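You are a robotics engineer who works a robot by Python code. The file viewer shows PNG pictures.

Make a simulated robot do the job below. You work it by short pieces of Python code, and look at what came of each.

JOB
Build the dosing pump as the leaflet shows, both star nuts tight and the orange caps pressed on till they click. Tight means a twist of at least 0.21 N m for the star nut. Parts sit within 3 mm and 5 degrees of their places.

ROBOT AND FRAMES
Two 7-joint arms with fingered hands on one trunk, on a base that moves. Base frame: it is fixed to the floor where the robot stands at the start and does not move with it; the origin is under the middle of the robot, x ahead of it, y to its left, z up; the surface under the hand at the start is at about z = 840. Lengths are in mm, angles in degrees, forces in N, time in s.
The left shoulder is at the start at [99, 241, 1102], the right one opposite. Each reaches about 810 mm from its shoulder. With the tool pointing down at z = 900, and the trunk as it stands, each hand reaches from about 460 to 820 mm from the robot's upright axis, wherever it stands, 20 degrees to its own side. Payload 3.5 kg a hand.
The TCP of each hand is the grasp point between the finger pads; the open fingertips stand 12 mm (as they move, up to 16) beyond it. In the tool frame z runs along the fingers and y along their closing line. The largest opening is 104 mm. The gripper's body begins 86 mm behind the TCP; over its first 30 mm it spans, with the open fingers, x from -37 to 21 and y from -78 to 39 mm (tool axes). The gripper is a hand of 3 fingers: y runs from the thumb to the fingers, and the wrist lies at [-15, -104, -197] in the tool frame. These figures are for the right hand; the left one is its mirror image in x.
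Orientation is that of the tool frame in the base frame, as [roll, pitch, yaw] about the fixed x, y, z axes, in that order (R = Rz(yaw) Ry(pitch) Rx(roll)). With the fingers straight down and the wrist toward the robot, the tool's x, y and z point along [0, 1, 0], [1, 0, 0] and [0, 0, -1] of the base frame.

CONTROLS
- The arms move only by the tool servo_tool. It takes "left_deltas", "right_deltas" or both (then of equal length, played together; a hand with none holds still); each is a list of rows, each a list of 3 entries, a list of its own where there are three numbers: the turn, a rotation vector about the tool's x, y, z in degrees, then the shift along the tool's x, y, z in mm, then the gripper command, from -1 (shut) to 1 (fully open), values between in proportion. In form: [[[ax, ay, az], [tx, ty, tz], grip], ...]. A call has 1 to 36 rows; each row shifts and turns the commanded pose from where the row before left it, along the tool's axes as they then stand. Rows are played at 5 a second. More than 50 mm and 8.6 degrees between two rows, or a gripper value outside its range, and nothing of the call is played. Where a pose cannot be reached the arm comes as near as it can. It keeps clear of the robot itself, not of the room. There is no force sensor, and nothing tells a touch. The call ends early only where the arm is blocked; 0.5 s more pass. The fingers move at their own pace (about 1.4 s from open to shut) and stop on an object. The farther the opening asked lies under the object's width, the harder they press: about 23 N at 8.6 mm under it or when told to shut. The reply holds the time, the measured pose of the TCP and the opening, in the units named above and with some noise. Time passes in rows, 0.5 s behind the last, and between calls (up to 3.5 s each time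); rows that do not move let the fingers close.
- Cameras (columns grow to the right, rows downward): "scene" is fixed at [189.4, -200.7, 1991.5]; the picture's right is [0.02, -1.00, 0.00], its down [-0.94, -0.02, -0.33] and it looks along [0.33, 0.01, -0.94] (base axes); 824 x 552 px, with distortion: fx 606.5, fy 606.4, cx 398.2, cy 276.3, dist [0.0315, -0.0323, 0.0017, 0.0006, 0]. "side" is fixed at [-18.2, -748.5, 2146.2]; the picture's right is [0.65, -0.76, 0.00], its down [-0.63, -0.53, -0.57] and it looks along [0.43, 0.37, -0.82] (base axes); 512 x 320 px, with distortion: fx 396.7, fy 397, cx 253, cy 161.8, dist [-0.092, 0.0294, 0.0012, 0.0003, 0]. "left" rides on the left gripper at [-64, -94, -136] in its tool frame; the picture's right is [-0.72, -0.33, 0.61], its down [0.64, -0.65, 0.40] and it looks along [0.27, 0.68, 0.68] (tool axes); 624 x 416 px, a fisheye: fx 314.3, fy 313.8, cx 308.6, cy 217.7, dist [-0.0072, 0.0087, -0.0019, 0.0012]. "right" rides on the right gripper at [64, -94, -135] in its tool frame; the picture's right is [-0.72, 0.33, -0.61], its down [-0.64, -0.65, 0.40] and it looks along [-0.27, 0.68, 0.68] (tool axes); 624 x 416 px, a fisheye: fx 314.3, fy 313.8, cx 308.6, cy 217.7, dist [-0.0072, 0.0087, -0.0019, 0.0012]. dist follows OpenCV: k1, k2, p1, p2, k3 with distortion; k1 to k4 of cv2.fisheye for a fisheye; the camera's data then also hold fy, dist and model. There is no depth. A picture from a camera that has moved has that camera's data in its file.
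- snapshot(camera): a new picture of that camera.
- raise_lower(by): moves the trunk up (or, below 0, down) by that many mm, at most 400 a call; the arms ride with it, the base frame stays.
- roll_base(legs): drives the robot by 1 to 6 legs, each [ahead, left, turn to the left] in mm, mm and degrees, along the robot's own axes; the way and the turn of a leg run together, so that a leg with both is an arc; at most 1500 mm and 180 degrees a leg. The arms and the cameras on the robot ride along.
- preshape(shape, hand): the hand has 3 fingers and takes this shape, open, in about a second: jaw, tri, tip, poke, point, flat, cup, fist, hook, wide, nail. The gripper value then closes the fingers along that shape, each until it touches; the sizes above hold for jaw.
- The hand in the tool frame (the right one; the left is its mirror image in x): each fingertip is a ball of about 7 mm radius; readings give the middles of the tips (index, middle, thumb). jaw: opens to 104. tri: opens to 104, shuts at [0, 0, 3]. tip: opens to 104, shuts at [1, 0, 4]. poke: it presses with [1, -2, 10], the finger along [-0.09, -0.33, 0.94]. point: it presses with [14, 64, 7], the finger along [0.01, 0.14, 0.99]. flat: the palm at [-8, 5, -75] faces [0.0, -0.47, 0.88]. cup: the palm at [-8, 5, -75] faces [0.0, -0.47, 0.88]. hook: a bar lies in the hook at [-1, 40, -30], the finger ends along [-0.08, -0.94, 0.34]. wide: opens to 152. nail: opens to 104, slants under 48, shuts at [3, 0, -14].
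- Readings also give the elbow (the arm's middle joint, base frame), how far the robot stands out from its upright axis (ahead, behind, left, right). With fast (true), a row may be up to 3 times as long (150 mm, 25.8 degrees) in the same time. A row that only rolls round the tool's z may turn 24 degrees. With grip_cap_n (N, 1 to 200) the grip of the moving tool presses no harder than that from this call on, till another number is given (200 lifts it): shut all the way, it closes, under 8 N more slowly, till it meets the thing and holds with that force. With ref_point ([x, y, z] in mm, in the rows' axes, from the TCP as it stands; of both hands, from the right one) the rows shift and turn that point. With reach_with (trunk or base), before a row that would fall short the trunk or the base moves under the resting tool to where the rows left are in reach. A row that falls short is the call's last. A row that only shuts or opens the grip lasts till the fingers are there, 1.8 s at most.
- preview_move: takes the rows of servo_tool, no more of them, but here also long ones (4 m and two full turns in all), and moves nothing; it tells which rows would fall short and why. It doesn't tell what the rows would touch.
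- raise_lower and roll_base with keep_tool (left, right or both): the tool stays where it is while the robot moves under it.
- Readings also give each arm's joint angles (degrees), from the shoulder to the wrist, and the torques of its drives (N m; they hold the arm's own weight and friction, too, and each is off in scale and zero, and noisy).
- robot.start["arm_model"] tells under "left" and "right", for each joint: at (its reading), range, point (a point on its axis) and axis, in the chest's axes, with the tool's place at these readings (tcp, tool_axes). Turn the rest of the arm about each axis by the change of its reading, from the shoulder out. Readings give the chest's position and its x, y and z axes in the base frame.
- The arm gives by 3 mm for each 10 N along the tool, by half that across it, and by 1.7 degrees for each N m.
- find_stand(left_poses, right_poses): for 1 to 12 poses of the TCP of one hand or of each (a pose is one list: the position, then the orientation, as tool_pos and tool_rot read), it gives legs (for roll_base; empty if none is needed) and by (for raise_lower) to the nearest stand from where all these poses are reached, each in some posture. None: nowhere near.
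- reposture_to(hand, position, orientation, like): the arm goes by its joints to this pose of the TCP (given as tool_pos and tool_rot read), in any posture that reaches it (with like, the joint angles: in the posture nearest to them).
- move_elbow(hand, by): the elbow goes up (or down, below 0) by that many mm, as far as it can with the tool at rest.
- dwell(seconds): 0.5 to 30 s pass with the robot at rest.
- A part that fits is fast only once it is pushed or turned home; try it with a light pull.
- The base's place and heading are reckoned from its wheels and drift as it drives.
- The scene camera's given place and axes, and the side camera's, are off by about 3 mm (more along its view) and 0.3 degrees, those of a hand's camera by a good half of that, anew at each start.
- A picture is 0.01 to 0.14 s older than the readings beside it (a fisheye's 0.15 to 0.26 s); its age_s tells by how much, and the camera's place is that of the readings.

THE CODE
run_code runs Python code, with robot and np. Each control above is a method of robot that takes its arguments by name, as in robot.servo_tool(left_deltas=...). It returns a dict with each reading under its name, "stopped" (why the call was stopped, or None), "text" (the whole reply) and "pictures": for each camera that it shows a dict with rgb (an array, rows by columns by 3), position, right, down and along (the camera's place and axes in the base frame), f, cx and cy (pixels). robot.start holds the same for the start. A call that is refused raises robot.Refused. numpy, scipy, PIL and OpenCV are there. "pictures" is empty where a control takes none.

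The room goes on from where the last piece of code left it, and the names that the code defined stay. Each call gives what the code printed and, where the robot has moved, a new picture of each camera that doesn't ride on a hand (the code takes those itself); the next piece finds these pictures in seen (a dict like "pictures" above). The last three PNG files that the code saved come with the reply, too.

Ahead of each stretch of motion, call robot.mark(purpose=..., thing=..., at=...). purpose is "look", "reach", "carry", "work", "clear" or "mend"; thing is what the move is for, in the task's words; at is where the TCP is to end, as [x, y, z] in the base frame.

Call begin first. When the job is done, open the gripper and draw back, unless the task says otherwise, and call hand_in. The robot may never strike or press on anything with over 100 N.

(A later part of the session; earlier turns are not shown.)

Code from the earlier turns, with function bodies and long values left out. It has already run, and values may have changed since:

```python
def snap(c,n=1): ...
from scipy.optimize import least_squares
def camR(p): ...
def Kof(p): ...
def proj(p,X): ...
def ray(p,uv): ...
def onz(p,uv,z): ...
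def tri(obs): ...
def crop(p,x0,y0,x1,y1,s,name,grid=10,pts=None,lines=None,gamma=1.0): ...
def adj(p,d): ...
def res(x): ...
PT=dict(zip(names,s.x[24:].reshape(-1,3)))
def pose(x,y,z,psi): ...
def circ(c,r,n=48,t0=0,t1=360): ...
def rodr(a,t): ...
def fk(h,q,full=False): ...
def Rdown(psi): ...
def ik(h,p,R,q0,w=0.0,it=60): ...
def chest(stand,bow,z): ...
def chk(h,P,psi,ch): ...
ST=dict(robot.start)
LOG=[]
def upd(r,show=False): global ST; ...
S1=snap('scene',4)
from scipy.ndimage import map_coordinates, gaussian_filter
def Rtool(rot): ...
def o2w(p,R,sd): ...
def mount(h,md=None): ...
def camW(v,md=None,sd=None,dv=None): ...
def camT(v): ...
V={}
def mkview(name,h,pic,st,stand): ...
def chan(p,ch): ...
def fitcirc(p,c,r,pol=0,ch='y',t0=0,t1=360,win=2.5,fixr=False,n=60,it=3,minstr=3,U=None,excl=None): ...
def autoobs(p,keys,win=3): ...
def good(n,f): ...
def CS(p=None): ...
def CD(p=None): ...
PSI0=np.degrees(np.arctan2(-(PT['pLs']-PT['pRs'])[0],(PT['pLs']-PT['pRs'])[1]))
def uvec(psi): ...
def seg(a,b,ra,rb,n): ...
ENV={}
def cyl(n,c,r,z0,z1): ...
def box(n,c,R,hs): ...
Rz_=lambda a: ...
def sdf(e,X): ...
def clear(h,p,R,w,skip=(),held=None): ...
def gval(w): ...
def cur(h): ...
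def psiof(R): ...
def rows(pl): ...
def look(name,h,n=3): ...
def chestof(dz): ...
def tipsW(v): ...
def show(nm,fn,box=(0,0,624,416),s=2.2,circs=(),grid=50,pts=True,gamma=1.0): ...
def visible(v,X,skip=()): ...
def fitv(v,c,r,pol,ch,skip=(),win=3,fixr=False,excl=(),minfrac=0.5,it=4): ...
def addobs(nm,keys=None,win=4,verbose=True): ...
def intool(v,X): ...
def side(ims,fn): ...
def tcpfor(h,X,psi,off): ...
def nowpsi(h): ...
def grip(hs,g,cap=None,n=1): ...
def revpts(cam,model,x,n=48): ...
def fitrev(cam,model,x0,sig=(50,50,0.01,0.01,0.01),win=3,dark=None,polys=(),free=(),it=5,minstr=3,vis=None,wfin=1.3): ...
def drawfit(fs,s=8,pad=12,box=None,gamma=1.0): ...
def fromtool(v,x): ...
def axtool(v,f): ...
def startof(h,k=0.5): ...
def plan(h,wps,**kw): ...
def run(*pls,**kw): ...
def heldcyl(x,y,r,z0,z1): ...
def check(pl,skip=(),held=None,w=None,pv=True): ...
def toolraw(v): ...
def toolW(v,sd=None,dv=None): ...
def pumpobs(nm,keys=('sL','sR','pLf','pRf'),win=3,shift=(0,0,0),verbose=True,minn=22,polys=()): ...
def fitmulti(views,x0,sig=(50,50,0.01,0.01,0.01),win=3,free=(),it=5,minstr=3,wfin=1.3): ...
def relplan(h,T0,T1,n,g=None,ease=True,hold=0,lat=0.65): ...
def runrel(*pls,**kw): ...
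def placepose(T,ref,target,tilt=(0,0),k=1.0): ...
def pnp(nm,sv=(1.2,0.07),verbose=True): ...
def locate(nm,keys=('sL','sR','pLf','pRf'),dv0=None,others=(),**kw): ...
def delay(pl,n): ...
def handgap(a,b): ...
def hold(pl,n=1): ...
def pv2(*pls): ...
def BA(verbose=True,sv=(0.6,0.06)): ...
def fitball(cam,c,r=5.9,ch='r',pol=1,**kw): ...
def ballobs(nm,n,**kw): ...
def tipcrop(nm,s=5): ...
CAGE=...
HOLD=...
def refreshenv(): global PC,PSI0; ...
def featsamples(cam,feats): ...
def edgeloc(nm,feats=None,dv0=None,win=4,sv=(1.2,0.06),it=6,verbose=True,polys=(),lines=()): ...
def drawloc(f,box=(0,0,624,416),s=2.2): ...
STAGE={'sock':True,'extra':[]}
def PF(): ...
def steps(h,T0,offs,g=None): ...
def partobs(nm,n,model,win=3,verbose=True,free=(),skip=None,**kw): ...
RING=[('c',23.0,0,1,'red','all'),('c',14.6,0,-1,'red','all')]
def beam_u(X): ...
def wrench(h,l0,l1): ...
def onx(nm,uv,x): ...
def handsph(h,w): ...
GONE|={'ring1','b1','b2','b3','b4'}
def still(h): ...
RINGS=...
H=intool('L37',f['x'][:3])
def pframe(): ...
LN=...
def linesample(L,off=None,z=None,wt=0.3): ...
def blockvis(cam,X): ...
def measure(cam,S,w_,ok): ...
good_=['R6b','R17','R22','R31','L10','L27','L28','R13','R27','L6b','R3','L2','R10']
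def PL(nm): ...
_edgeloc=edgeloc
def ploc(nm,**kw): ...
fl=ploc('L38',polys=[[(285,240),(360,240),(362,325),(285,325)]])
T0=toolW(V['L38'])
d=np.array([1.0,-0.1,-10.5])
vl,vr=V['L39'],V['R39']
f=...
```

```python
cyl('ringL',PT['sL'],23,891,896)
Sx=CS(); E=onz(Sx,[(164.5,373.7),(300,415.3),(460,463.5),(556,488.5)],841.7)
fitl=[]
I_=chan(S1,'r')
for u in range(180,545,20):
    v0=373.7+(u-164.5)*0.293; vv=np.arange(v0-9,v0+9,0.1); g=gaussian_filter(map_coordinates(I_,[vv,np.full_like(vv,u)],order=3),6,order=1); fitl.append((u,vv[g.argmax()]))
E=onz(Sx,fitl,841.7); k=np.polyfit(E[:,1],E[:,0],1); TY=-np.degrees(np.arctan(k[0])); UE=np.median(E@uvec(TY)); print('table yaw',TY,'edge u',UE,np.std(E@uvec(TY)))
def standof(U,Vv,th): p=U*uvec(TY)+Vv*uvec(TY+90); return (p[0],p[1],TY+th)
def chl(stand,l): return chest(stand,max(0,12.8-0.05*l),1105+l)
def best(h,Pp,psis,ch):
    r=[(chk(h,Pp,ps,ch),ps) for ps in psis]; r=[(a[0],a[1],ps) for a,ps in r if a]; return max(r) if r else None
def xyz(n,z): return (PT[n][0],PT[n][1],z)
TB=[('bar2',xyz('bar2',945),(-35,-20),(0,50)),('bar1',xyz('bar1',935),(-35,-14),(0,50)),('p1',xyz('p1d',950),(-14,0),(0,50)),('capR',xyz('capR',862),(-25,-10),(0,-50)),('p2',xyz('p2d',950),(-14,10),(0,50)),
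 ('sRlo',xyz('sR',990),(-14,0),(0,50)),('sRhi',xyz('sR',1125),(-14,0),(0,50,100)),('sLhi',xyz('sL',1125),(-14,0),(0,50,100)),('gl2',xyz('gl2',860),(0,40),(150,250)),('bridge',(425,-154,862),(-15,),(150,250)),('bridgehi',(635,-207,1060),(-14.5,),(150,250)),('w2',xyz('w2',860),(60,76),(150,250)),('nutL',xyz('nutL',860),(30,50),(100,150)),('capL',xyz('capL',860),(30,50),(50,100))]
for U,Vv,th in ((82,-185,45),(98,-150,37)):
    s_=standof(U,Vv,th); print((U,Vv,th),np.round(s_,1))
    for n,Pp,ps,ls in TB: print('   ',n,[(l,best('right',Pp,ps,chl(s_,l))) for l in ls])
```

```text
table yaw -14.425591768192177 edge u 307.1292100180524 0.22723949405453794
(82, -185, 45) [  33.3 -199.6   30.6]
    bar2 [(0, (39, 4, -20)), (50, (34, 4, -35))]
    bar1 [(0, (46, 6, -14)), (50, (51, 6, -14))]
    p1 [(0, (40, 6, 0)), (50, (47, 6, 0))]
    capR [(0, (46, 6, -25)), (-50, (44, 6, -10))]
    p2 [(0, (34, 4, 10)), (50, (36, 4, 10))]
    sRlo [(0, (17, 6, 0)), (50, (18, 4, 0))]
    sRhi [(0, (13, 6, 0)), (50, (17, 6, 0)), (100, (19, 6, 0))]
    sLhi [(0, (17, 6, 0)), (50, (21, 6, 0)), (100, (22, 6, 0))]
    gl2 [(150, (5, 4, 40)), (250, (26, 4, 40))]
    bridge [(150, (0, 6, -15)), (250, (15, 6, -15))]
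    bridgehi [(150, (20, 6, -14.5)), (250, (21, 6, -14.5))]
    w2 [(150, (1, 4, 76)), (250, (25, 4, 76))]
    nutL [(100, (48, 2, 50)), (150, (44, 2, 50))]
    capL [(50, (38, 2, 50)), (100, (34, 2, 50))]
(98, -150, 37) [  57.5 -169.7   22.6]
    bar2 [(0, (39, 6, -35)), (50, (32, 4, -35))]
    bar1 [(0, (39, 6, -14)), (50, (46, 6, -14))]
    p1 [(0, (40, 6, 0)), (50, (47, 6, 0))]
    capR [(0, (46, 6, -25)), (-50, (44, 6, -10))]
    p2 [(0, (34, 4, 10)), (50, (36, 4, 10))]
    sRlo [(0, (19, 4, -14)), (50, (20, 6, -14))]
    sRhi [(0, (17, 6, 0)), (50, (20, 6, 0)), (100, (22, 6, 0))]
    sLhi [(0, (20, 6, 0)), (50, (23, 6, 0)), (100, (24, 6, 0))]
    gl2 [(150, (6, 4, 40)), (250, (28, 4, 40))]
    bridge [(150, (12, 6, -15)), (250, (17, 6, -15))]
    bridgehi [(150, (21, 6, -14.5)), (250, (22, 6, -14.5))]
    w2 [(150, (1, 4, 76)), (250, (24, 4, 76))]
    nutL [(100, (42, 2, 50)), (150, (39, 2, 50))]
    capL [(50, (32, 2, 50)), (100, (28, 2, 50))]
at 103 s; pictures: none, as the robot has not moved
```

```python
SB=standof(98,-150,37)
for l in (150,250):
    for n in ('pLf','pRf'):
        print(l,n,[(ps,chk('right',xyz(n,1030),ps,chl(SB,l))) for ps in (110,85,60,35,10,-15,-40,-65,-90)])
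def tf(u,v,z): return np.r_[(u*uvec(TY)+v*uvec(TY+90))[:2],z]
for Pp,ps in ((tf(400,215,1090),-25),(tf(430,200,1090),-25),(tf(430,240,1060),-30)):
    print(Pp,[chk('left',Pp,ps,ch) for ch in (chestof(0),chl(SB,0),chl(SB,250))])
```

```text
150 pLf [(110, (30, 6)), (85, (41, 6)), (60, (45, 6)), (35, (38, 6)), (10, (27, 6)), (-15, (21, 6)), (-40, (21, 6)), (-65, (16, 6)), (-90, (7, 6))]
150 pRf [(110, (28, 6)), (85, (41, 6)), (60, (33, 4)), (35, (23, 4)), (10, (18, 4)), (-15, (18, 6)), (-40, (18, 6)), (-65, (16, 6)), (-90, (10, 7))]
250 pLf [(110, (24, 4)), (85, (49, 6)), (60, (56, 2)), (35, (51, 6)), (10, (38, 6)), (-15, (24, 6)), (-40, (16, 6)), (-65, (11, 6)), (-90, None)]
250 pRf [(110, (33, 6)), (85, (48, 6)), (60, (46, 4)), (35, (36, 4)), (10, (31, 4)), (-15, (25, 6)), (-40, (16, 6)), (-65, (18, 6)), (-90, (13, 7))]
[ 440.95  108.57 1090.  ] [None, (28, 4), (36, 4)]
[ 466.27   86.57 1090.  ] [(2, 4), (31, 6), (41, 4)]
[ 476.23  125.31 1060.  ] [(4, 4), (32, 6), (50, 4)]
at 103 s; pictures: none, as the robot has not moved
```

```python
p0=cur('left')[0]
pl=plan('left',[(p0[0],p0[1],955,-20),(590,-150,1000,-24),(585,-60,1055,-34),(605,35,1060,-42)])
cl=check(pl,skip=('table','sLseat','sL','ringL','block'),pv=False)
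psi2=70; xy2=tcpfor('right',PT['ring2'],psi2,(-2.5,0.3))
pr=delay(plan('right',[(410,-190,960,52),(*xy2,915,psi2),(*xy2,892,psi2)],g=gval(53),slow=(10,10)),4)
cr=check(pr,skip=('table',),pv=False); gap=handgap(pl,pr); print(gap)
if cl[0]>8 and cr[0]>8 and gap>35 and pv2(pl,pr):
    robot.mark(purpose='reach',thing='red sealing ring',at=[xy2[0],xy2[1],861])
    run(pl,hold(pr,2)); look('L40','left'); look('R40','right')
    partobs('R40','ring2',RING); addobs('R40',['w1','w2','brown']); V['R40']['obs'].pop('brown',None); pnp('R40'); print(intool('R40',PT['ring2']))
    ploc('L40'); vl=V['L40']
    f=fitmulti([dict(cam=camW(vl),model=RING[:1],vis=lambda X: visible(vl,X,('sL','ringL')))],np.r_[PT['sL']+[0,0,-8.2],0,0],sig=(.5,.5,3,4,4),win=3,it=7); print(f['x'][:3]-PT['sL'],f['x'][3:],f['sd'],f['rms'],f['n'])
    drawfit(f['per'][0],9,pad=35).save('a.png'); show('R40','b.png')
```

```text
left 14 rows; clearance [(10.4, 'pLst', 7.7, 12), (16.9, 'pLs', 0.0, 31), (38.1, 'sR', 0.0, 0), (39.1, 'sRseat', 2.0, 0)] 
right 18 rows; clearance [(22.9, 'ring2', 18.0, 0), (31.7, 'rrib1', 18.0, 0), (33.1, 'bridge', 18.0, 10), (69.1, 'w1', 14.7, 20)] 
44.1
['every row is in reach']
left at [ 604.29   33.69 1059.4 ] err [-0.71 -1.31 -0.6 ] rot [179.9, -0.4, 48.2] w 53.2 t 106.8
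right at [375.11 -83.94 893.8 ] err [-0.66 -0.36  1.8 ] rot [180.0, -0.2, 159.7] w 53.6 t 106.8
   R40 ring2 [-0.6  -0.42] [] 0.28 [34, 41]
   R40 brown [ 0.3 -0.6] [0.37 1.58] r 22.91 0.27 53 REJ
R40 dv [ 0.42  0.29  0.33  0.   -0.    0.  ] {'ring2': 0.01} sd [0.56 0.4  1.02]
[-2.68  0.87 34.53]
L40 dv [-0.27  0.05  1.21 -0.01 -0.01 -0.04] sd [0.34 0.27 0.49] rms 0.1 [24, 24, 24, 23, 90, 82, 66, 36, 56, 27, 7]
[ 0.12 -0.12 -7.96] [-2.  -1.6] [0.28 0.4  0.57 0.9  0.9 ] 0.18 [36]
at 107 s; pictures: scene, side, a.png, b.png
```

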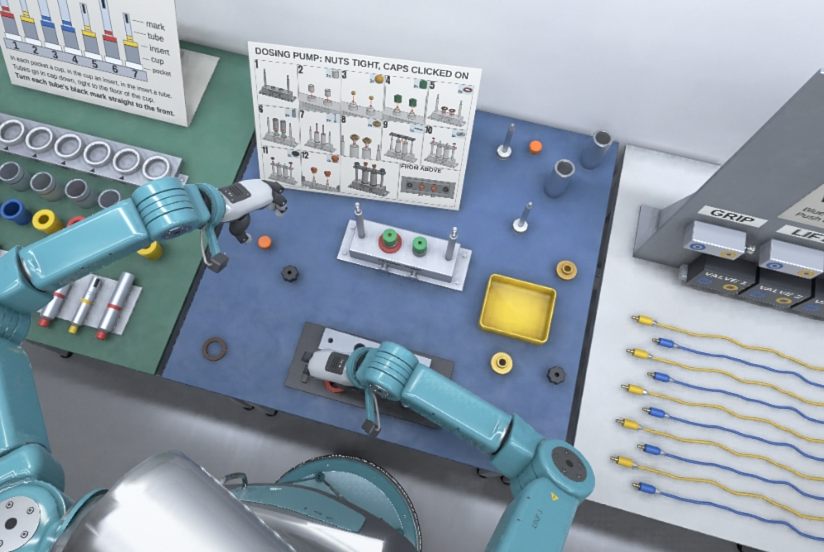

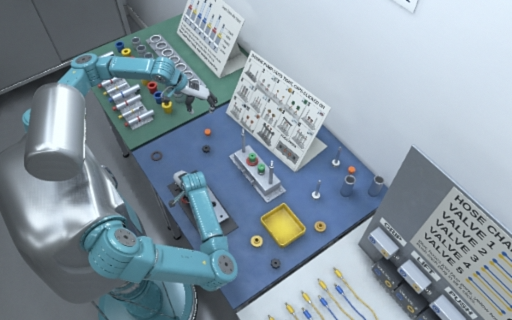

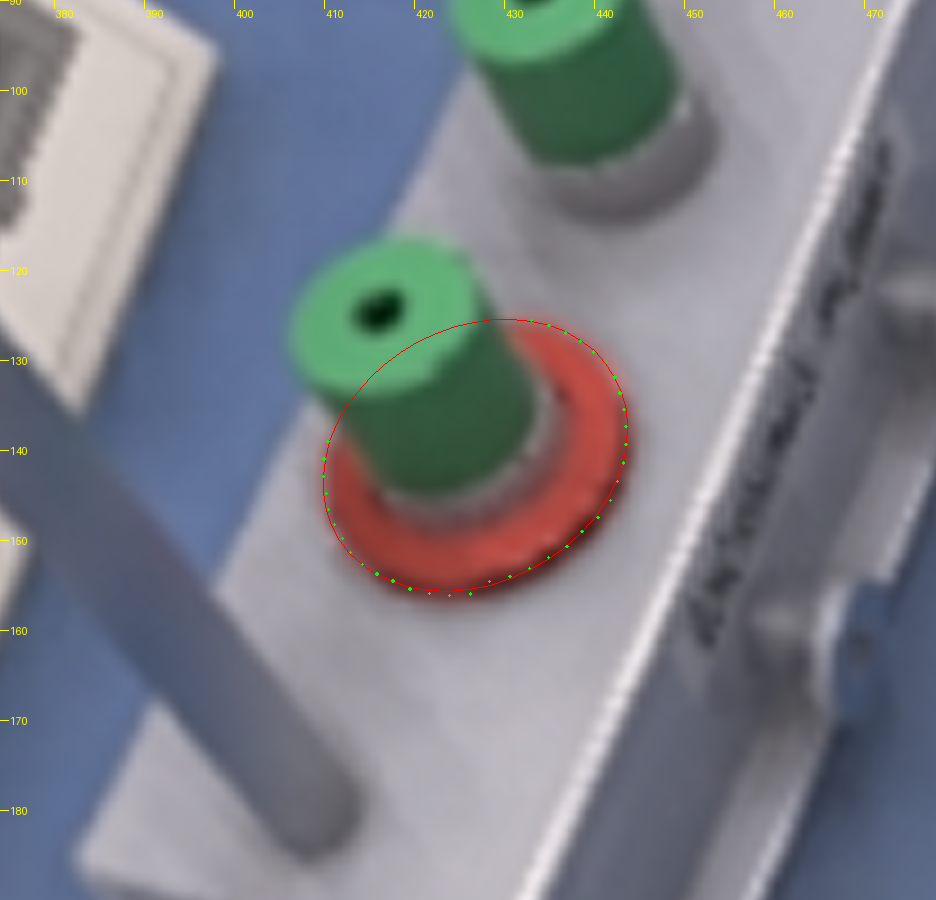

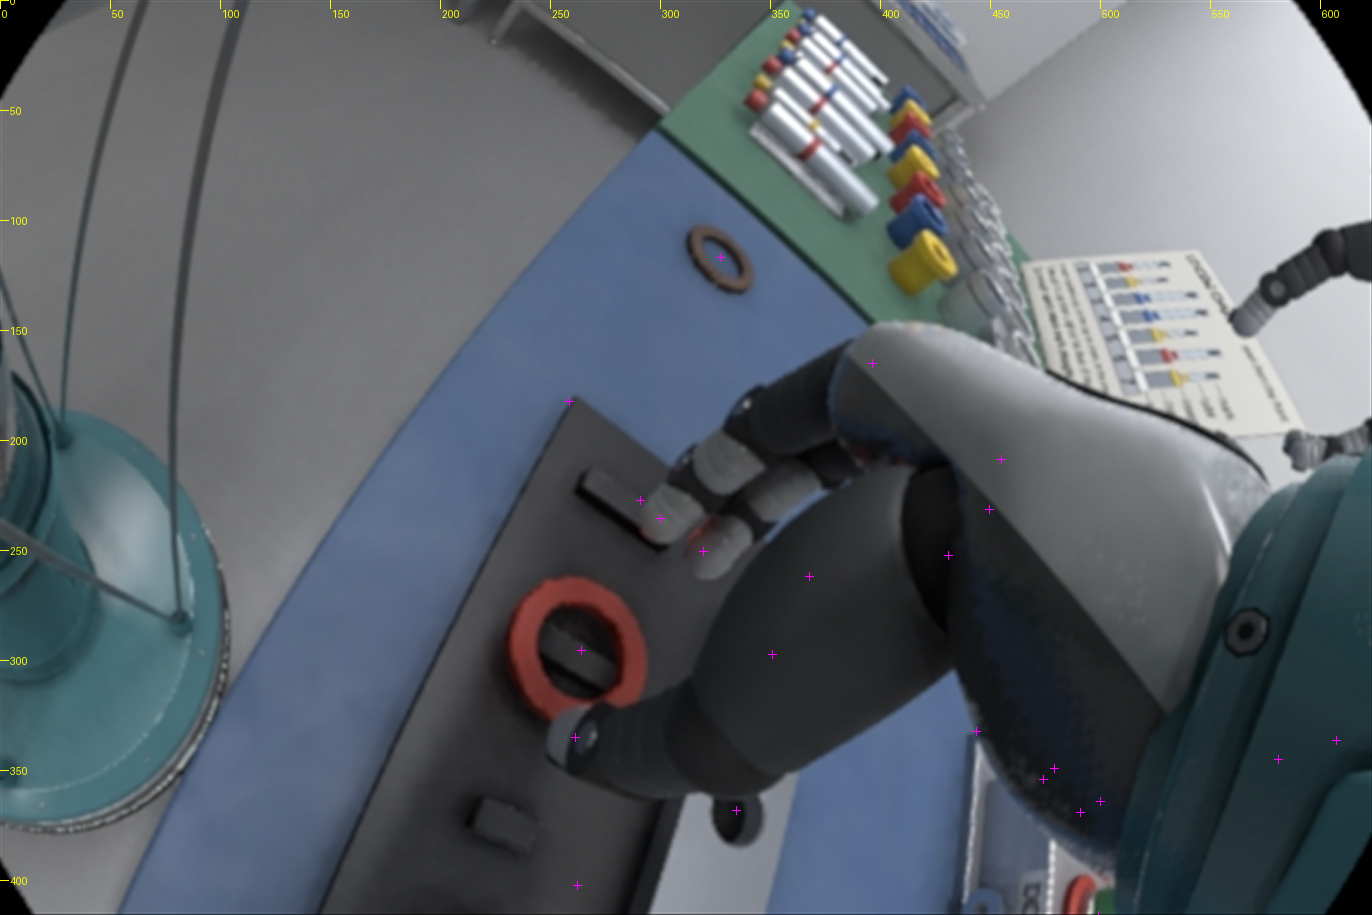

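```python
T0=toolW(V['R40']); Rn=Rdown(psiof(T0[1])); T1=(PT['ring2']-Rn@[-2.5,0.3,1.2],Rn)
runrel(relplan('right',T0,T1,5,hold=2)); print(wrench('right',LOG[-2],LOG[-1])[0])
look('R41','right'); v=V['R41']; v['dv']=V['R40']['dv']*0.5
f=fitmulti([dict(cam=camW(v),model=RING,vis=lambda X: visible(v,X,('ring2',)))],np.r_[PT['ring2'],0,0],sig=(20,20,1.0,.1,.1),win=4,it=7); b=intool('R41',f['x'][:3]); print(b,f['x'][:3]-PT['ring2'],f['sd'])
if abs(b[0]+2.5)<1.6 and abs(b[1]-0.3)<2 and abs(b[2]-1.2)<1.4:
    grip(['right'],-1,6,n=5); look('R42','right'); v=V['R42']; v['dv']=V['R41']['dv']
    f=fitmulti([dict(cam=camW(v),model=RING,vis=lambda X: visible(v,X,('ring2',)))],np.r_[f['x'][:3],0,0],sig=(20,20,1,4,4),win=5,it=7); HOLD['right']=intool('R42',f['x'][:3]); print(HOLD['right'],f['x'][3:],f['rms'])
drawfit(f['per'][0],7,pad=25,gamma=0.7).save('a.png')
```

```text
right at [375.91 -82.04 859.3 ] moved [  0.8   1.9 -34.5] asked [  0.21   0.49 -33.34] rot [179.9, 0.3, 160.2] w 53.6 t 108.3
[-0.33 -0.96  1.33]
[-2.98 -1.01  0.51] [-0.16  0.02  0.12] [0.24 0.22 0.42 0.1  0.1 ]
right w 36.7 [[6.7, 24.1, 4.2], [-11.9, 25.1, 3.7], [-0.7, -29.1, 3.2]] [375.91 -82.04 859.4 ] [179.9, 0.4, 160.2] t 110.3
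[-3.69 -1.03  0.93] [-1.82 -1.66] 0.2
at 110 s; pictures: scene, side, a.png
```

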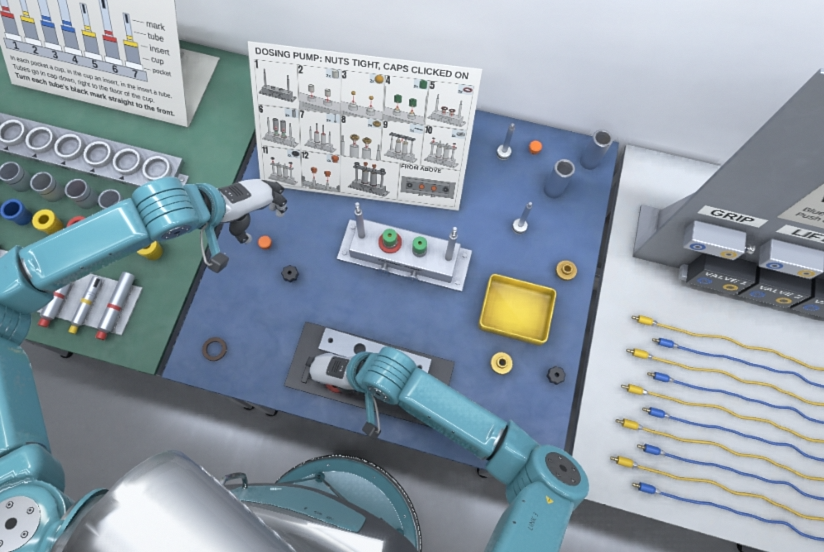

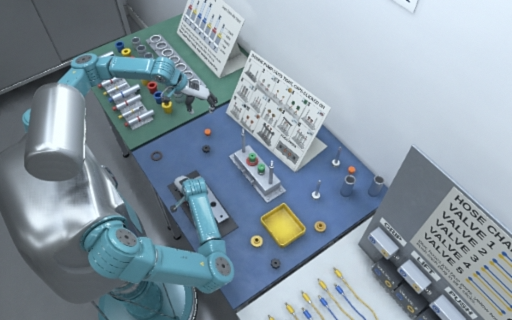

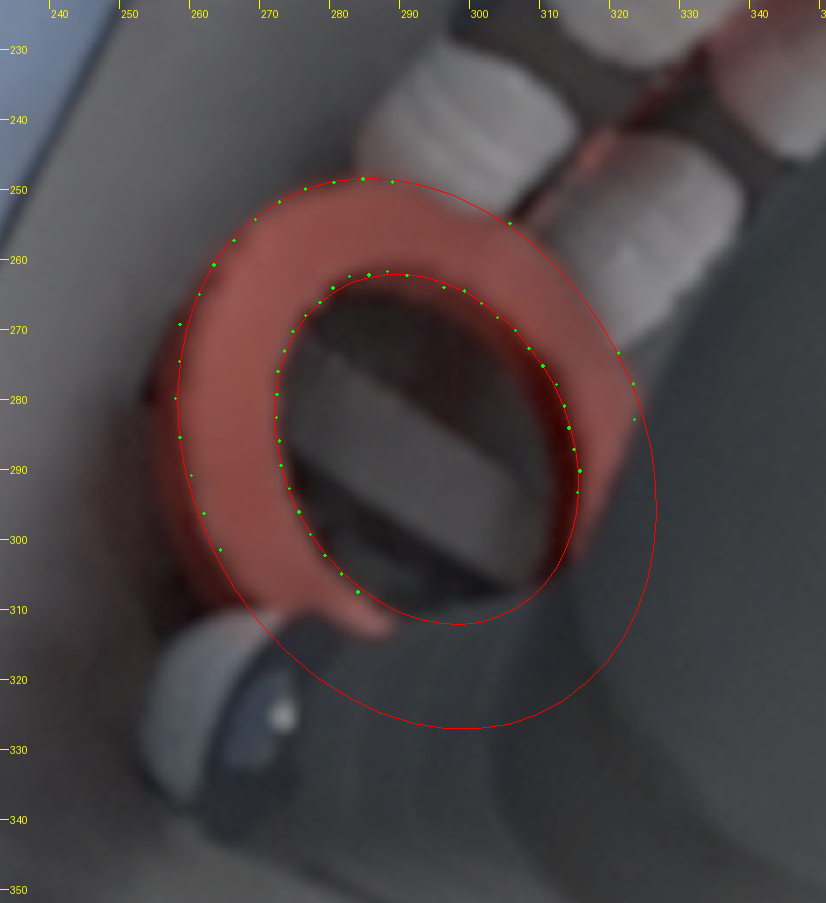

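```python
ENV.pop('ring2'); GONE.add('ring2'); box('rrib2',np.r_[PT['ring2'][:2],851],Rz_(-14.5),(23,4.5,4.6))
p0=cur('right')[0]; psi=-10; xy=tcpfor('right',PT['sR']+[0.5,0.2,0],psi,HOLD['right'][:2])
pr=plan('right',[(p0[0],p0[1],888,70),(490,-185,970,25),(590,-228,976,-6),(*xy,960,psi),(*xy,943,psi)],slow=(12,10))
cr=check(pr,held=heldcyl(-3.7,-1,23,1,5),w=40,skip=('table','rrib2'))
if cr[0]>7 and cr[1]:
    robot.mark(purpose='carry',thing='red sealing ring',at=[xy[0],xy[1],903])
    run(hold(pr,2)); look('R43','right'); look('L43','left'); V['L43']['dv']=V['L40']['dv']; ploc('R43'); vl,vr=V['L43'],V['R43']
    f=fitmulti([dict(cam=camW(vr),model=RINGS,vis=lambda X: visible(vr,X,('sRseat','sR'))),dict(cam=camW(vl),model=RINGS)],np.r_[fromtool('R43',HOLD['right']),0,0],sig=(20,20,1,6,6),win=4,it=7)
    bot=f['x'][:3]-4.2*f['axis']; print(intool('R43',f['x'][:3]),axtool('R43',f),f['sd'],f['rms'],f['n'],'bottom-socket',bot-PT['sR'])
    side([drawfit(f['per'][0],7,pad=25),drawfit(f['per'][1],9,pad=15)],'a.png')
```

```text
right 19 rows; clearance [(9.1, 'sRseat', 19.0, 20), (10.5, 'rrib1', 0.0, 12), (11.8, 'rib1', 0.0, 50), (21.0, 'bridge', 0.0, 50)] every row is in reach
right at [ 630.36 -231.58  941.6 ] err [-0.13  0.79 -1.4 ] rot [179.9, -0.1, 80.0] w 35.4 t 114.6
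R43 dv [ 0.55 -0.38  0.56  0.01 -0.    0.02] sd [0.16 0.09 0.32] rms 0.1 [24, 24, 0, 0, 93, 0, 66, 31, 50, 27, 3]
[-3.11 -1.71  0.19] [-1.06 -0.78] [0.15 0.16 0.24 0.32 0.39] 0.25 [8, 14, 17, 18, 21, 16, 24, 24] bottom-socket [-0.01  1.56 34.67]
at 115 s; pictures: scene, side, a.png
```

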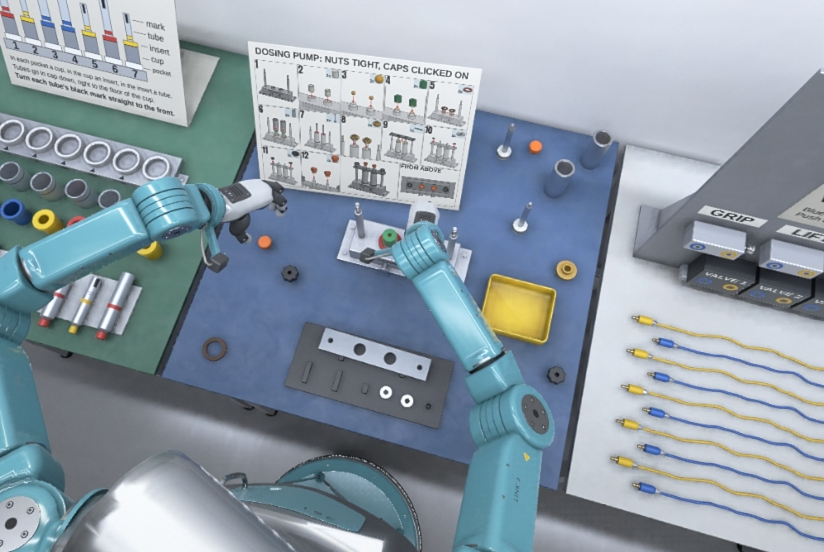

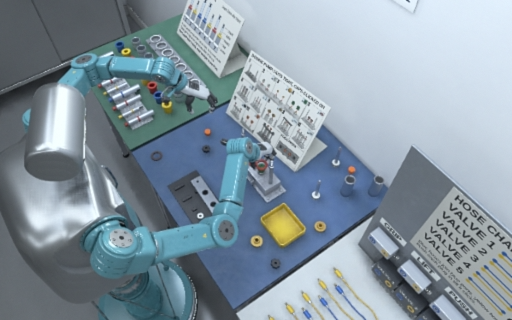

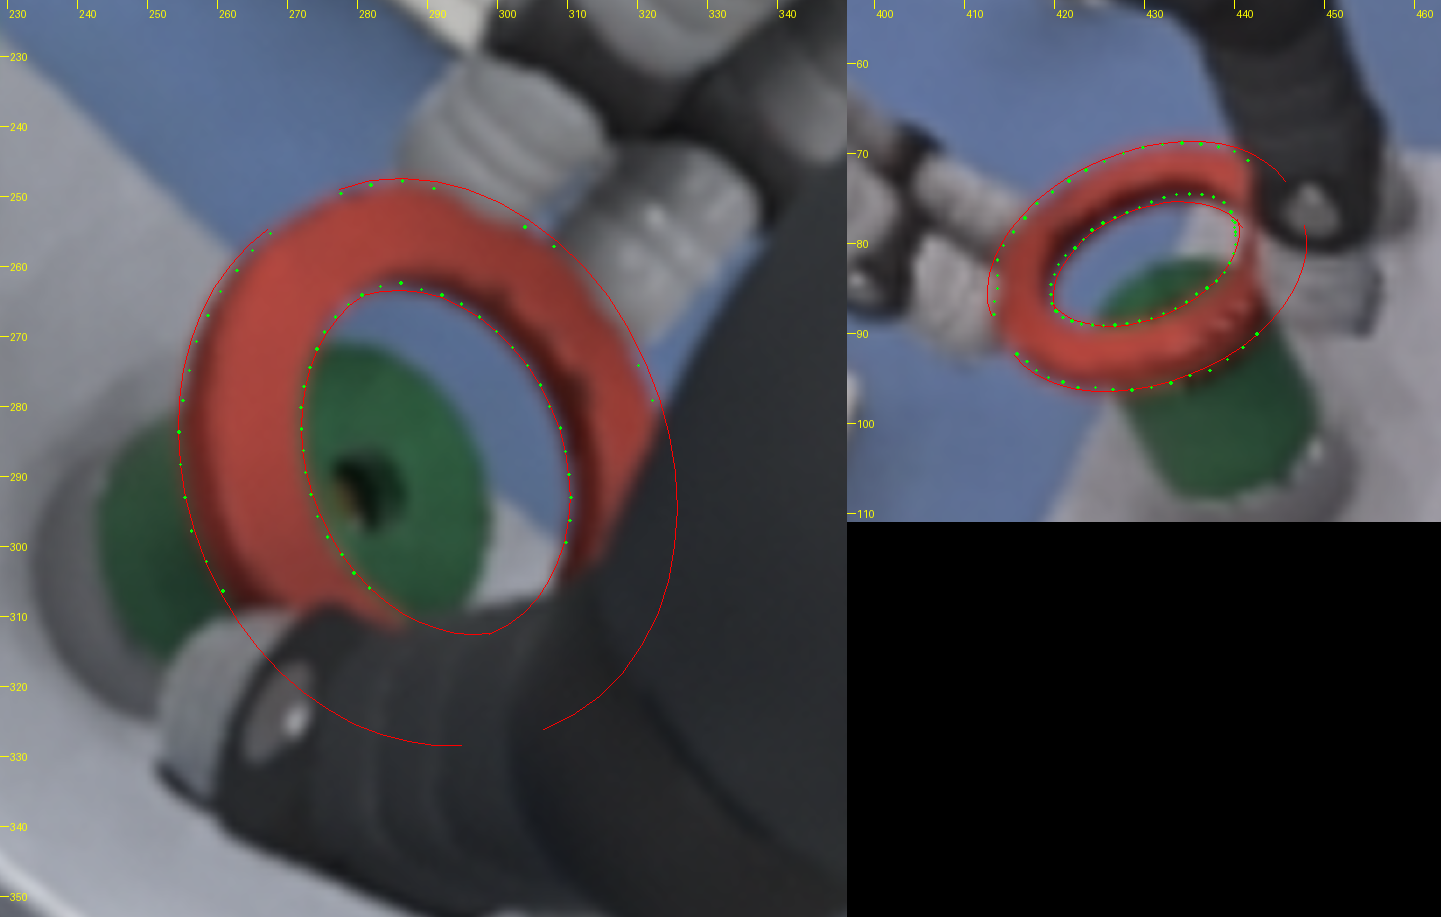

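```python
import inspect, types
names=[k for k,v in globals().items() if isinstance(v,types.FunctionType)]
def sig(k):
    fn=globals()[k]; c=fn.__code__; a=c.co_varnames[:c.co_argcount]; d=fn.__defaults__ or ()
    out=[]
    for i,n in enumerate(a):
        j=i-(len(a)-len(d))
        out.append(n if j<0 else n+'='+(repr(d[j])[:24] if not isinstance(d[j],(list,dict,np.ndarray)) else '..'))
    if c.co_flags&4: out.append('*a')
    if c.co_flags&8: out.append('**k')
    return k+'('+','.join(out)+')'
print('; '.join(sig(k) for k in names))
print(RING, RINGS, CAGE)
print(STAGE.keys(), list(ENV.keys()) if isinstance(ENV,dict) else len(ENV))
```

```text
save(name,rgb,s=1); snap(c,n=1); least_squares(*a,**k); camR(p); Kof(p); proj(p,X); ray(p,uv); onz(p,uv,z); tri(obs); crop(p,x0,y0,x1,y1,s,name,grid=10,pts=None,lines=None,gamma=1.0); adj(p,d); res(x); pose(x,y,z,psi); circ(c,r,n=48,t0=0,t1=360); rodr(a,t); fk(h,q,full=False); Rdown(psi); ik(h,p,R,q0,w=0.0,it=60); chest(stand,bow,z); chk(h,P,psi,ch); upd(r,show=False); map_coordinates(input,coordinates,output=None,order=3,mode='constant',cval=0.0,prefilter=True); gaussian_filter(input,sigma,order=0,output=None,mode='reflect',cval=0.0,truncate=4.0); Rtool(rot); o2w(p,R,sd); mount(h,md=None); toolW(v,sd=None,dv=None); camW(v,md=None,sd=None,dv=None); camT(v); mkview(name,h,pic,st,stand); chan(p,ch); fitcirc(p,c,r,pol=0,ch='y',t0=0,t1=360,win=2.5,fixr=False,n=60,it=3,minstr=3,U=None,excl=None); autoobs(p,keys,win=3); good(n,f); BA(verbose=True,sv=(0.6, 0.06)); approx_derivative(fun,x0,method='3-point',rel_step=None,abs_step=None,f0=None,bounds=(-inf, inf),sparsity=None,as_linear_operator=False,args=(),kwargs=None,full_output=False,workers=None); group_columns(A,order=0); CS(p=None); CD(p=None); uvec(psi); seg(a,b,ra,rb,n); handsph(h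,w); cyl(n,c,r,z0,z1); box(n,c,R,hs); Rz_(a); sdf(e,X); clear(h,p,R,w,skip=(),held=None); gval(w); cur(h); psiof(R); plan(h,wps,**k); rows(pl); check(pl,skip=(),held=None,w=None,pv=True); run(*a,**k); look(name,h,n=3); chestof(dz); tipsW(v); show(nm,fn,box=(0, 0, 624, 416),s=2.2,circs=(),grid=50,pts=True,gamma=1.0); visible(v,X,skip=()); fitv(v,c,r,pol,ch,skip=(),win=3,fixr=False,excl=(),minfrac=0.5,it=4); addobs(nm,keys=None,win=4,verbose=True); intool(v,X); side(ims,fn); tcpfor(h,X,psi,off); nowpsi(h); grip(hs,g,cap=None,n=1); revpts(cam,model,x,n=48); fitrev(cam,model,x0,sig=(50, 50, 0.01, 0.01, 0.0,win=3,dark=None,polys=(),free=(),it=5,minstr=3,vis=None,wfin=1.3); drawfit(fs,s=8,pad=12,box=None,gamma=1.0); fromtool(v,x); axtool(v,f); startof(h,k=0.5); _plan(h,wps,g=None,vmax=42,acc=14,vend=3,gspan=(0.1, 0.8),start=None,slow=None); heldcyl(x,y,r,z0,z1); gaussian_filter1d(input,sigma,axis=-1,order=0,output=None,mode='reflect',cval=0.0,truncate=4.0); toolraw(v); pumpobs(nm,keys=('sL', 'sR', 'pLf', 'pRf,win=3,shift=(0, 0, 0),verbose=True,minn=22,polys=()); fitmulti(views,x0,sig=(50, 50, 0.01, 0.01, 0.0,win=3,free=(),it=5,minstr=3,wfin=1.3); relplan(h,T0,T1,n,g=None,ease=True,hold=0,lat=0.65); runrel(*a,**k); placepose(T,ref,target,tilt=(0, 0),k=1.0); pnp(nm,sv=(1.2, 0.07),verbose=True); locate(nm,keys=('sL', 'sR', 'pLf', 'pRf,dv0=None,others=(),**k); delay(pl,n); handgap(a,b); hold(pl,n=1); pv2(*a); fitball(cam,c,r=5.9,ch='r',pol=1,**k); ballobs(nm,n,**k); tipcrop(nm,s=5); refreshenv(); featsamples(cam,feats); edgeloc(nm,feats=None,dv0=None,win=4,sv=(1.2, 0.06),it=6,verbose=True,polys=(),lines=()); drawloc(f,box=(0, 0, 624, 416),s=2.2); PF(); steps(h,T0,offs,g=None); partobs(nm,n,model,win=3,verbose=True,free=(),skip=None,**k); beam_u(X); wrench(h,l0,l1); onx(nm,uv,x); still(h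); pframe(); linesample(L,off=None,z=None,wt=0.3); blockvis(cam,X); measure(cam,S,w_,ok); rf(x,D=..); PL(nm); _edgeloc(nm,feats=None,dv0=None,win=4,sv=(1.2, 0.06),it=6,verbose=True,polys=(),lines=()); ploc(nm,**k); standof(U,Vv,th); chl(stand,l); best(h,Pp,psis,ch); xyz(n,z); tf(u,v,z)
[('c', 23.0, 0, 1, 'red', 'all'), ('c', 14.6, 0, -1, 'red', 'all')] [('c', 23.0, 0, 1, 'red', 'far'), ('c', 22.9, -4.2, 1, 'red', 'near'), ('c', 14.6, 0, -1, 'red', 'near'), ('c', 14.7, -4.2, -1, 'red', 'far')] [('c', 3.7, 0, -1, 'G', 'all'), ('c', 13.5, -0.8, 1, 'g', 'far'), ('c', 13.9, -0.8, 1, 'G', 'near'), ('c', 13.5, -23.8, 1, 'g', 'near'), ('s', 13.5, -21, -3, 1, 'g')]
dict_keys(['sock', 'extra']) ['table', 'block', 'pLs', 'pLst', 'pRs', 'pRst', 'sL', 'sR', 'leaflet', 'leafback', 'tray', 'wall', 'capL', 'capR', 'nutL', 'nutR', 'gl1', 'gl2', 'bar1', 'bar2', 'w1', 'w2', 'brown', 'p1d', 'p1', 'p2d', 'p2', 'bridge', 'sLseat', 'sRseat', 'rib1', 'rib2', 'rrib1', 'ringL', 'rrib2']
at 115 s; pictures: none, as the robot has not moved
```

```python
T0=toolW(vr); d=PT['sR']+np.array([0.5,0.2,4.5])-bot; dx,dy=d[:2]; print(d)
robot.mark(purpose="carry",thing="red sealing ring",at=[float(x) for x in np.array(ST['right']['tool_pos'] if 'right' in ST and isinstance(ST['right'],dict) else T0[0])+np.array([dx,dy,-40])])
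l0=len(LOG)-1
r=runrel(steps('right',T0,[(dx,dy,-3),(dx,dy,-9),(dx,dy,-16),(dx,dy,-24),(dx,dy,d[2]+2),tuple(d),tuple(d),tuple(d)]))
print(wrench('right',LOG[l0],LOG[-1]))
look('R44','right'); look('L44','left')
print(cur('right')[0])
side([V['R44']['pic']['rgb'] if 'pic' in V['R44'] else V['R44']['rgb'],V['L44']['pic']['rgb'] if 'pic' in V['L44'] else V['L44']['rgb']],'a.png') if False else print(V['R44'].keys())
```

```text
[  0.51  -1.36 -30.17]
right at [ 629.46 -233.08  912.9 ] moved [ -0.9  -1.5 -28.7] asked [  0.51  -1.36 -30.17] rot [179.9, -0.2, 80.0] w 34.7 t 116.3
(array([ 0.87,  0.2 , -0.9 ]), array([-0.16,  0.31, -0.02,  0.15, -0.01, -0.02,  0.07]))
[ 629.46 -233.08  912.9 ]
dict_keys(['hand', 'pic', 'tp', 'tr', 'stand', 'tips', 'obs'])
at 116 s; pictures: scene, side
```

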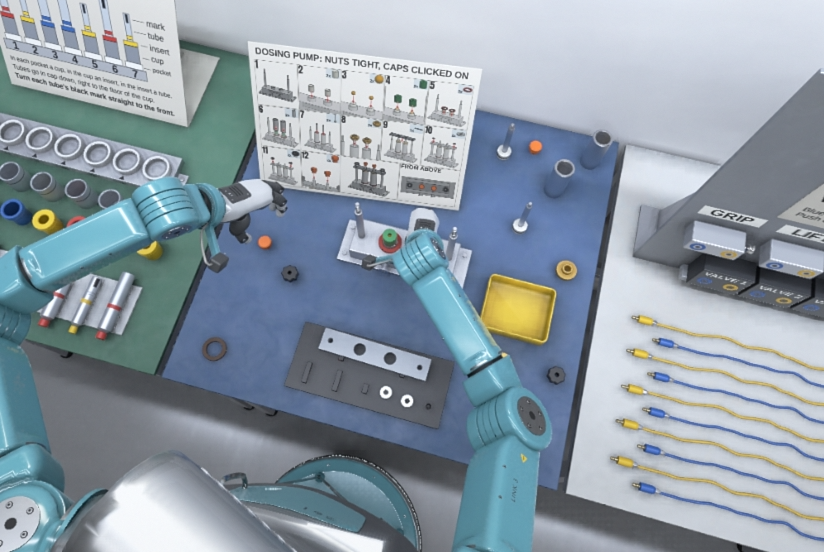

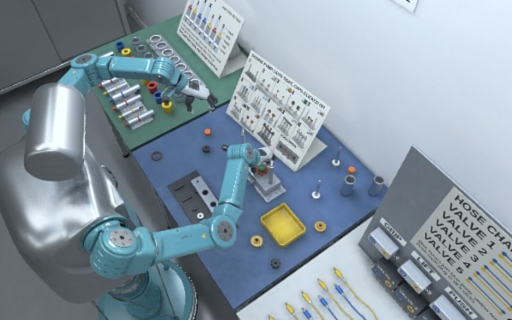

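```python
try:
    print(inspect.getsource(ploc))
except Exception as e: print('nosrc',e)
vr=V['R44']; vl=V['L44']
fl=ploc('R44')
print(type(fl), fl.keys() if hasattr(fl,'keys') else '')
print(V['R43'].get('dv'), vr.get('dv'), V['L40'].get('dv'))
im=side([vr['pic']['rgb'],vl['pic']['rgb']],'a.png') if False else None
from PIL import Image
Image.fromarray(np.hstack([vr['pic']['rgb'],vl['pic']['rgb']])).resize((1872,624),Image.LANCZOS).save('a.png')
```

```text
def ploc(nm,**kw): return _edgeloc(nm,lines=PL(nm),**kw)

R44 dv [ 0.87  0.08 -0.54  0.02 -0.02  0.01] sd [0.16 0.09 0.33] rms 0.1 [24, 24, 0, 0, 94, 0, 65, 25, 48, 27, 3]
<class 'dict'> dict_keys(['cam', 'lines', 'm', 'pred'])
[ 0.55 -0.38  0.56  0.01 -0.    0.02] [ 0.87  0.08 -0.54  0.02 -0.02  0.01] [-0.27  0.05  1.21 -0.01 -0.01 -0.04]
at 116 s; pictures: a.png
```

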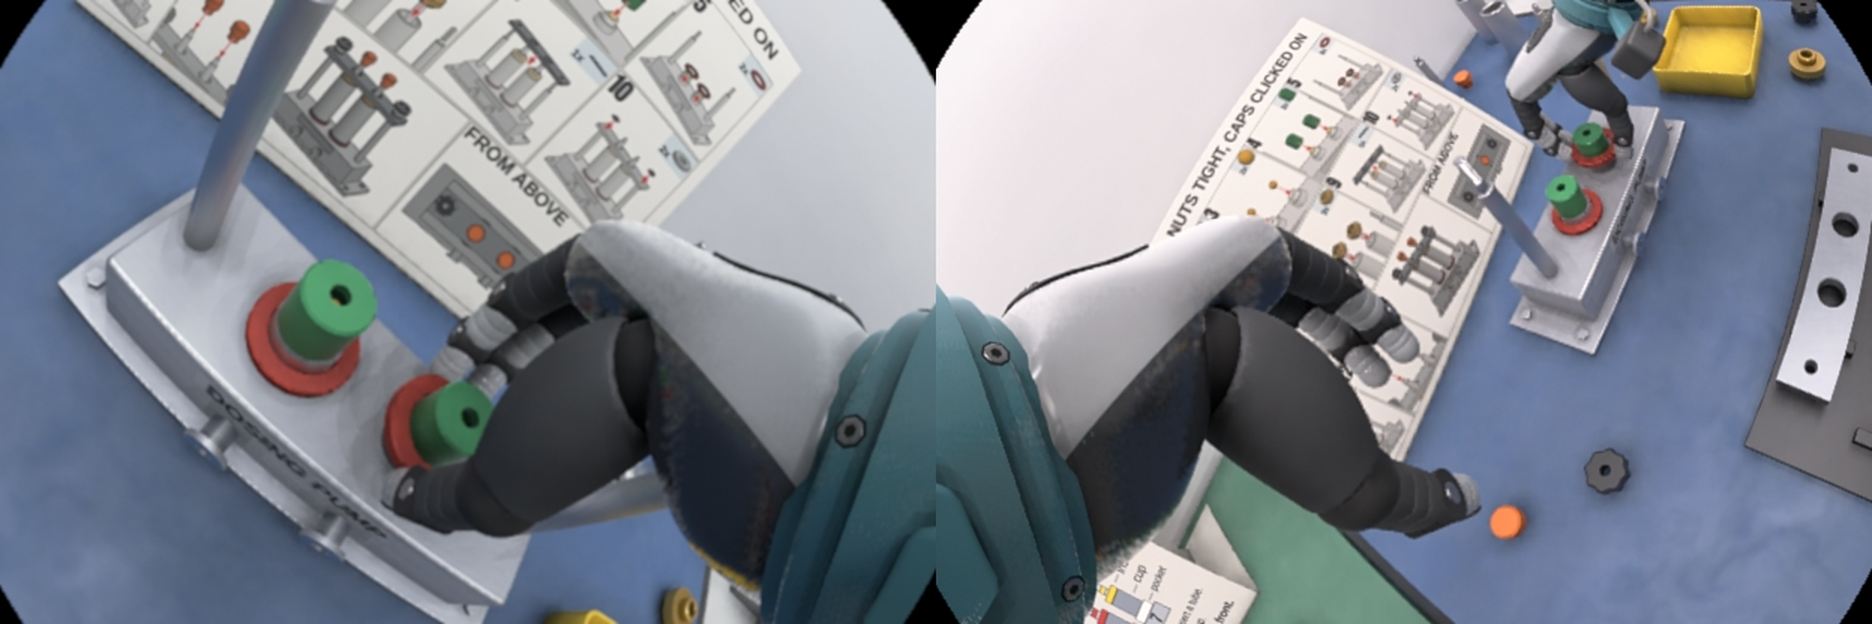

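```python
vl['dv']=V['L40']['dv'].copy()
print(vl['tp'],V['L40']['tp'])
def mv(v,model,skip=(),polys=(),dark=None,**k): return dict(cam=camW(v),model=model,vis=(lambda X,v=v,skip=skip: visible(v,X,skip)),polys=polys,dark=dark,**k)
x0=np.r_[fromtool(vr,(-3.1,-1.7,0.2)),0,0]; print(x0[:3]-PT['sR'])
f=fitmulti([mv(vr,RINGS[:2],('sR','sRseat')),mv(vl,RINGS[:2],('sR','sRseat'))],x0,sig=(3,3,2,2,2),win=3)
print(f['x'][:3]-PT['sR'],f['x'][3:],f['sd'],f['rms'],f['n'],intool(vr,f['x'][:3]))
fc=fitmulti([mv(vr,CAGE[:3],('sR','sRseat')),mv(vl,CAGE[:3],('sR','sRseat'))],np.r_[PT['sR']+[0.5,0.2,25],0,0],sig=(3,3,1,.01,.01),win=3)
print('cage',fc['x'][:3]-PT['sR'],fc['sd'],fc['rms'],fc['n'])
side([drawfit([f['per'][0],fc['per'][0]],s=7),drawfit([f['per'][1],fc['per'][1]],s=10)],'a.png')
```

```text
[ 604.9   32.9 1059.4] [ 604.9   33.  1059.4]
[0.   0.2  8.43]
[-0.84 -0.56  8.9 ] [ 0.7  -0.59] [0.25 0.19 0.48 1.03 0.77] 0.18 [4, 13, 10, 17] [-3.99 -2.4  -0.27]
cage [ 0.58  0.2  24.8 ] [0.15 0.16 0.23 0.01 0.01] 0.15 [48, 12, 15, 48, 24, 23]
at 116 s; pictures: a.png
```

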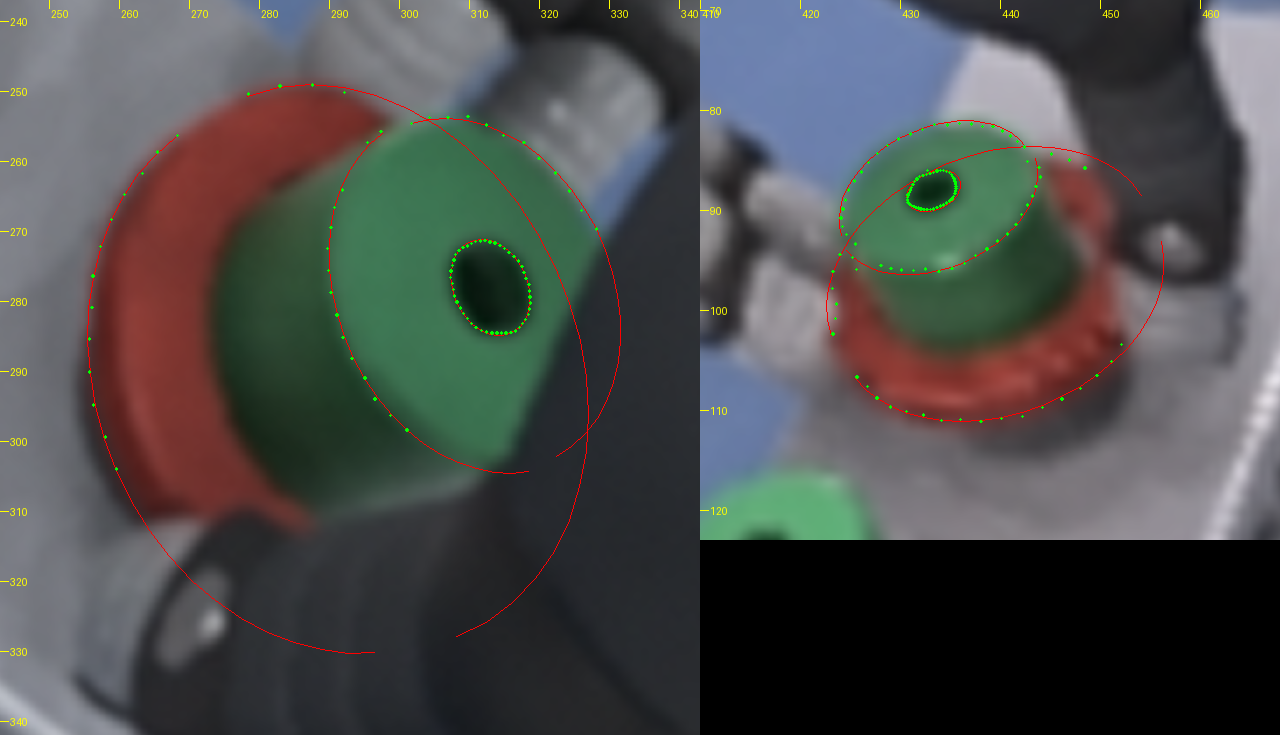

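```python
T0=toolW(vr); print(T0[0], T0[0][2]-11-(PT['sR'][2]-12.4))
l0=len(LOG)-1
r=runrel(steps('right',T0,[(0.6,0.3,-2),(0.6,0.3,-5),(0.6,0.3,-8),(0.6,0.3,-9.3),(0.6,0.3,-9.3)]))
print(wrench('right',LOG[l0],LOG[-1]))
look('R45','right'); look('L45','left'); vr=V['R45']; vl=V['L45']; vl['dv']=V['L40']['dv'].copy(); ploc('R45')
x0=np.r_[fromtool(vr,(-3.3,-1.9,0.2)),0,0]; print(x0[:3]-PT['sR'])
f=fitmulti([mv(vr,RINGS[:2],('sR','sRseat')),mv(vl,RINGS[:2],('sR','sRseat'))],x0,sig=(3,3,2,2,2),win=3)
print(f['x'][:3]-PT['sR'],f['x'][3:],f['sd'],f['rms'],f['n'],intool(vr,f['x'][:3]))
side([drawfit([f['per'][0]],s=7),drawfit([f['per'][1]],s=10)],'a.png')
```

```text
[ 630.54 -233.06  912.35] 10.045605551438939
right at [ 630.46 -232.68  902.7 ] moved [  1.    0.4 -10.2] asked [ 0.6  0.3 -9.3] rot [179.9, -0.1, 80.0] w 33.8 t 117.4
(array([-0.93,  0.02,  0.54]), array([ 0.04,  0.13,  0.27, -0.16,  0.02,  0.01, -0.02]))
R45 dv [ 0.15  0.15  0.94  0.01 -0.01  0.02] sd [0.15 0.08 0.29] rms 0.1 [24, 24, 0, 0, 86, 0, 65, 23, 47, 27, 2]
[ 0.35  0.87 -0.02]
[-0.55  0.48  0.19] [2.97 0.59] [0.23 0.22 0.38 0.89 0.74] 0.2 [6, 13, 11, 17] [-3.84 -2.72 -0.01]
at 117 s; pictures: scene, side, a.png
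```

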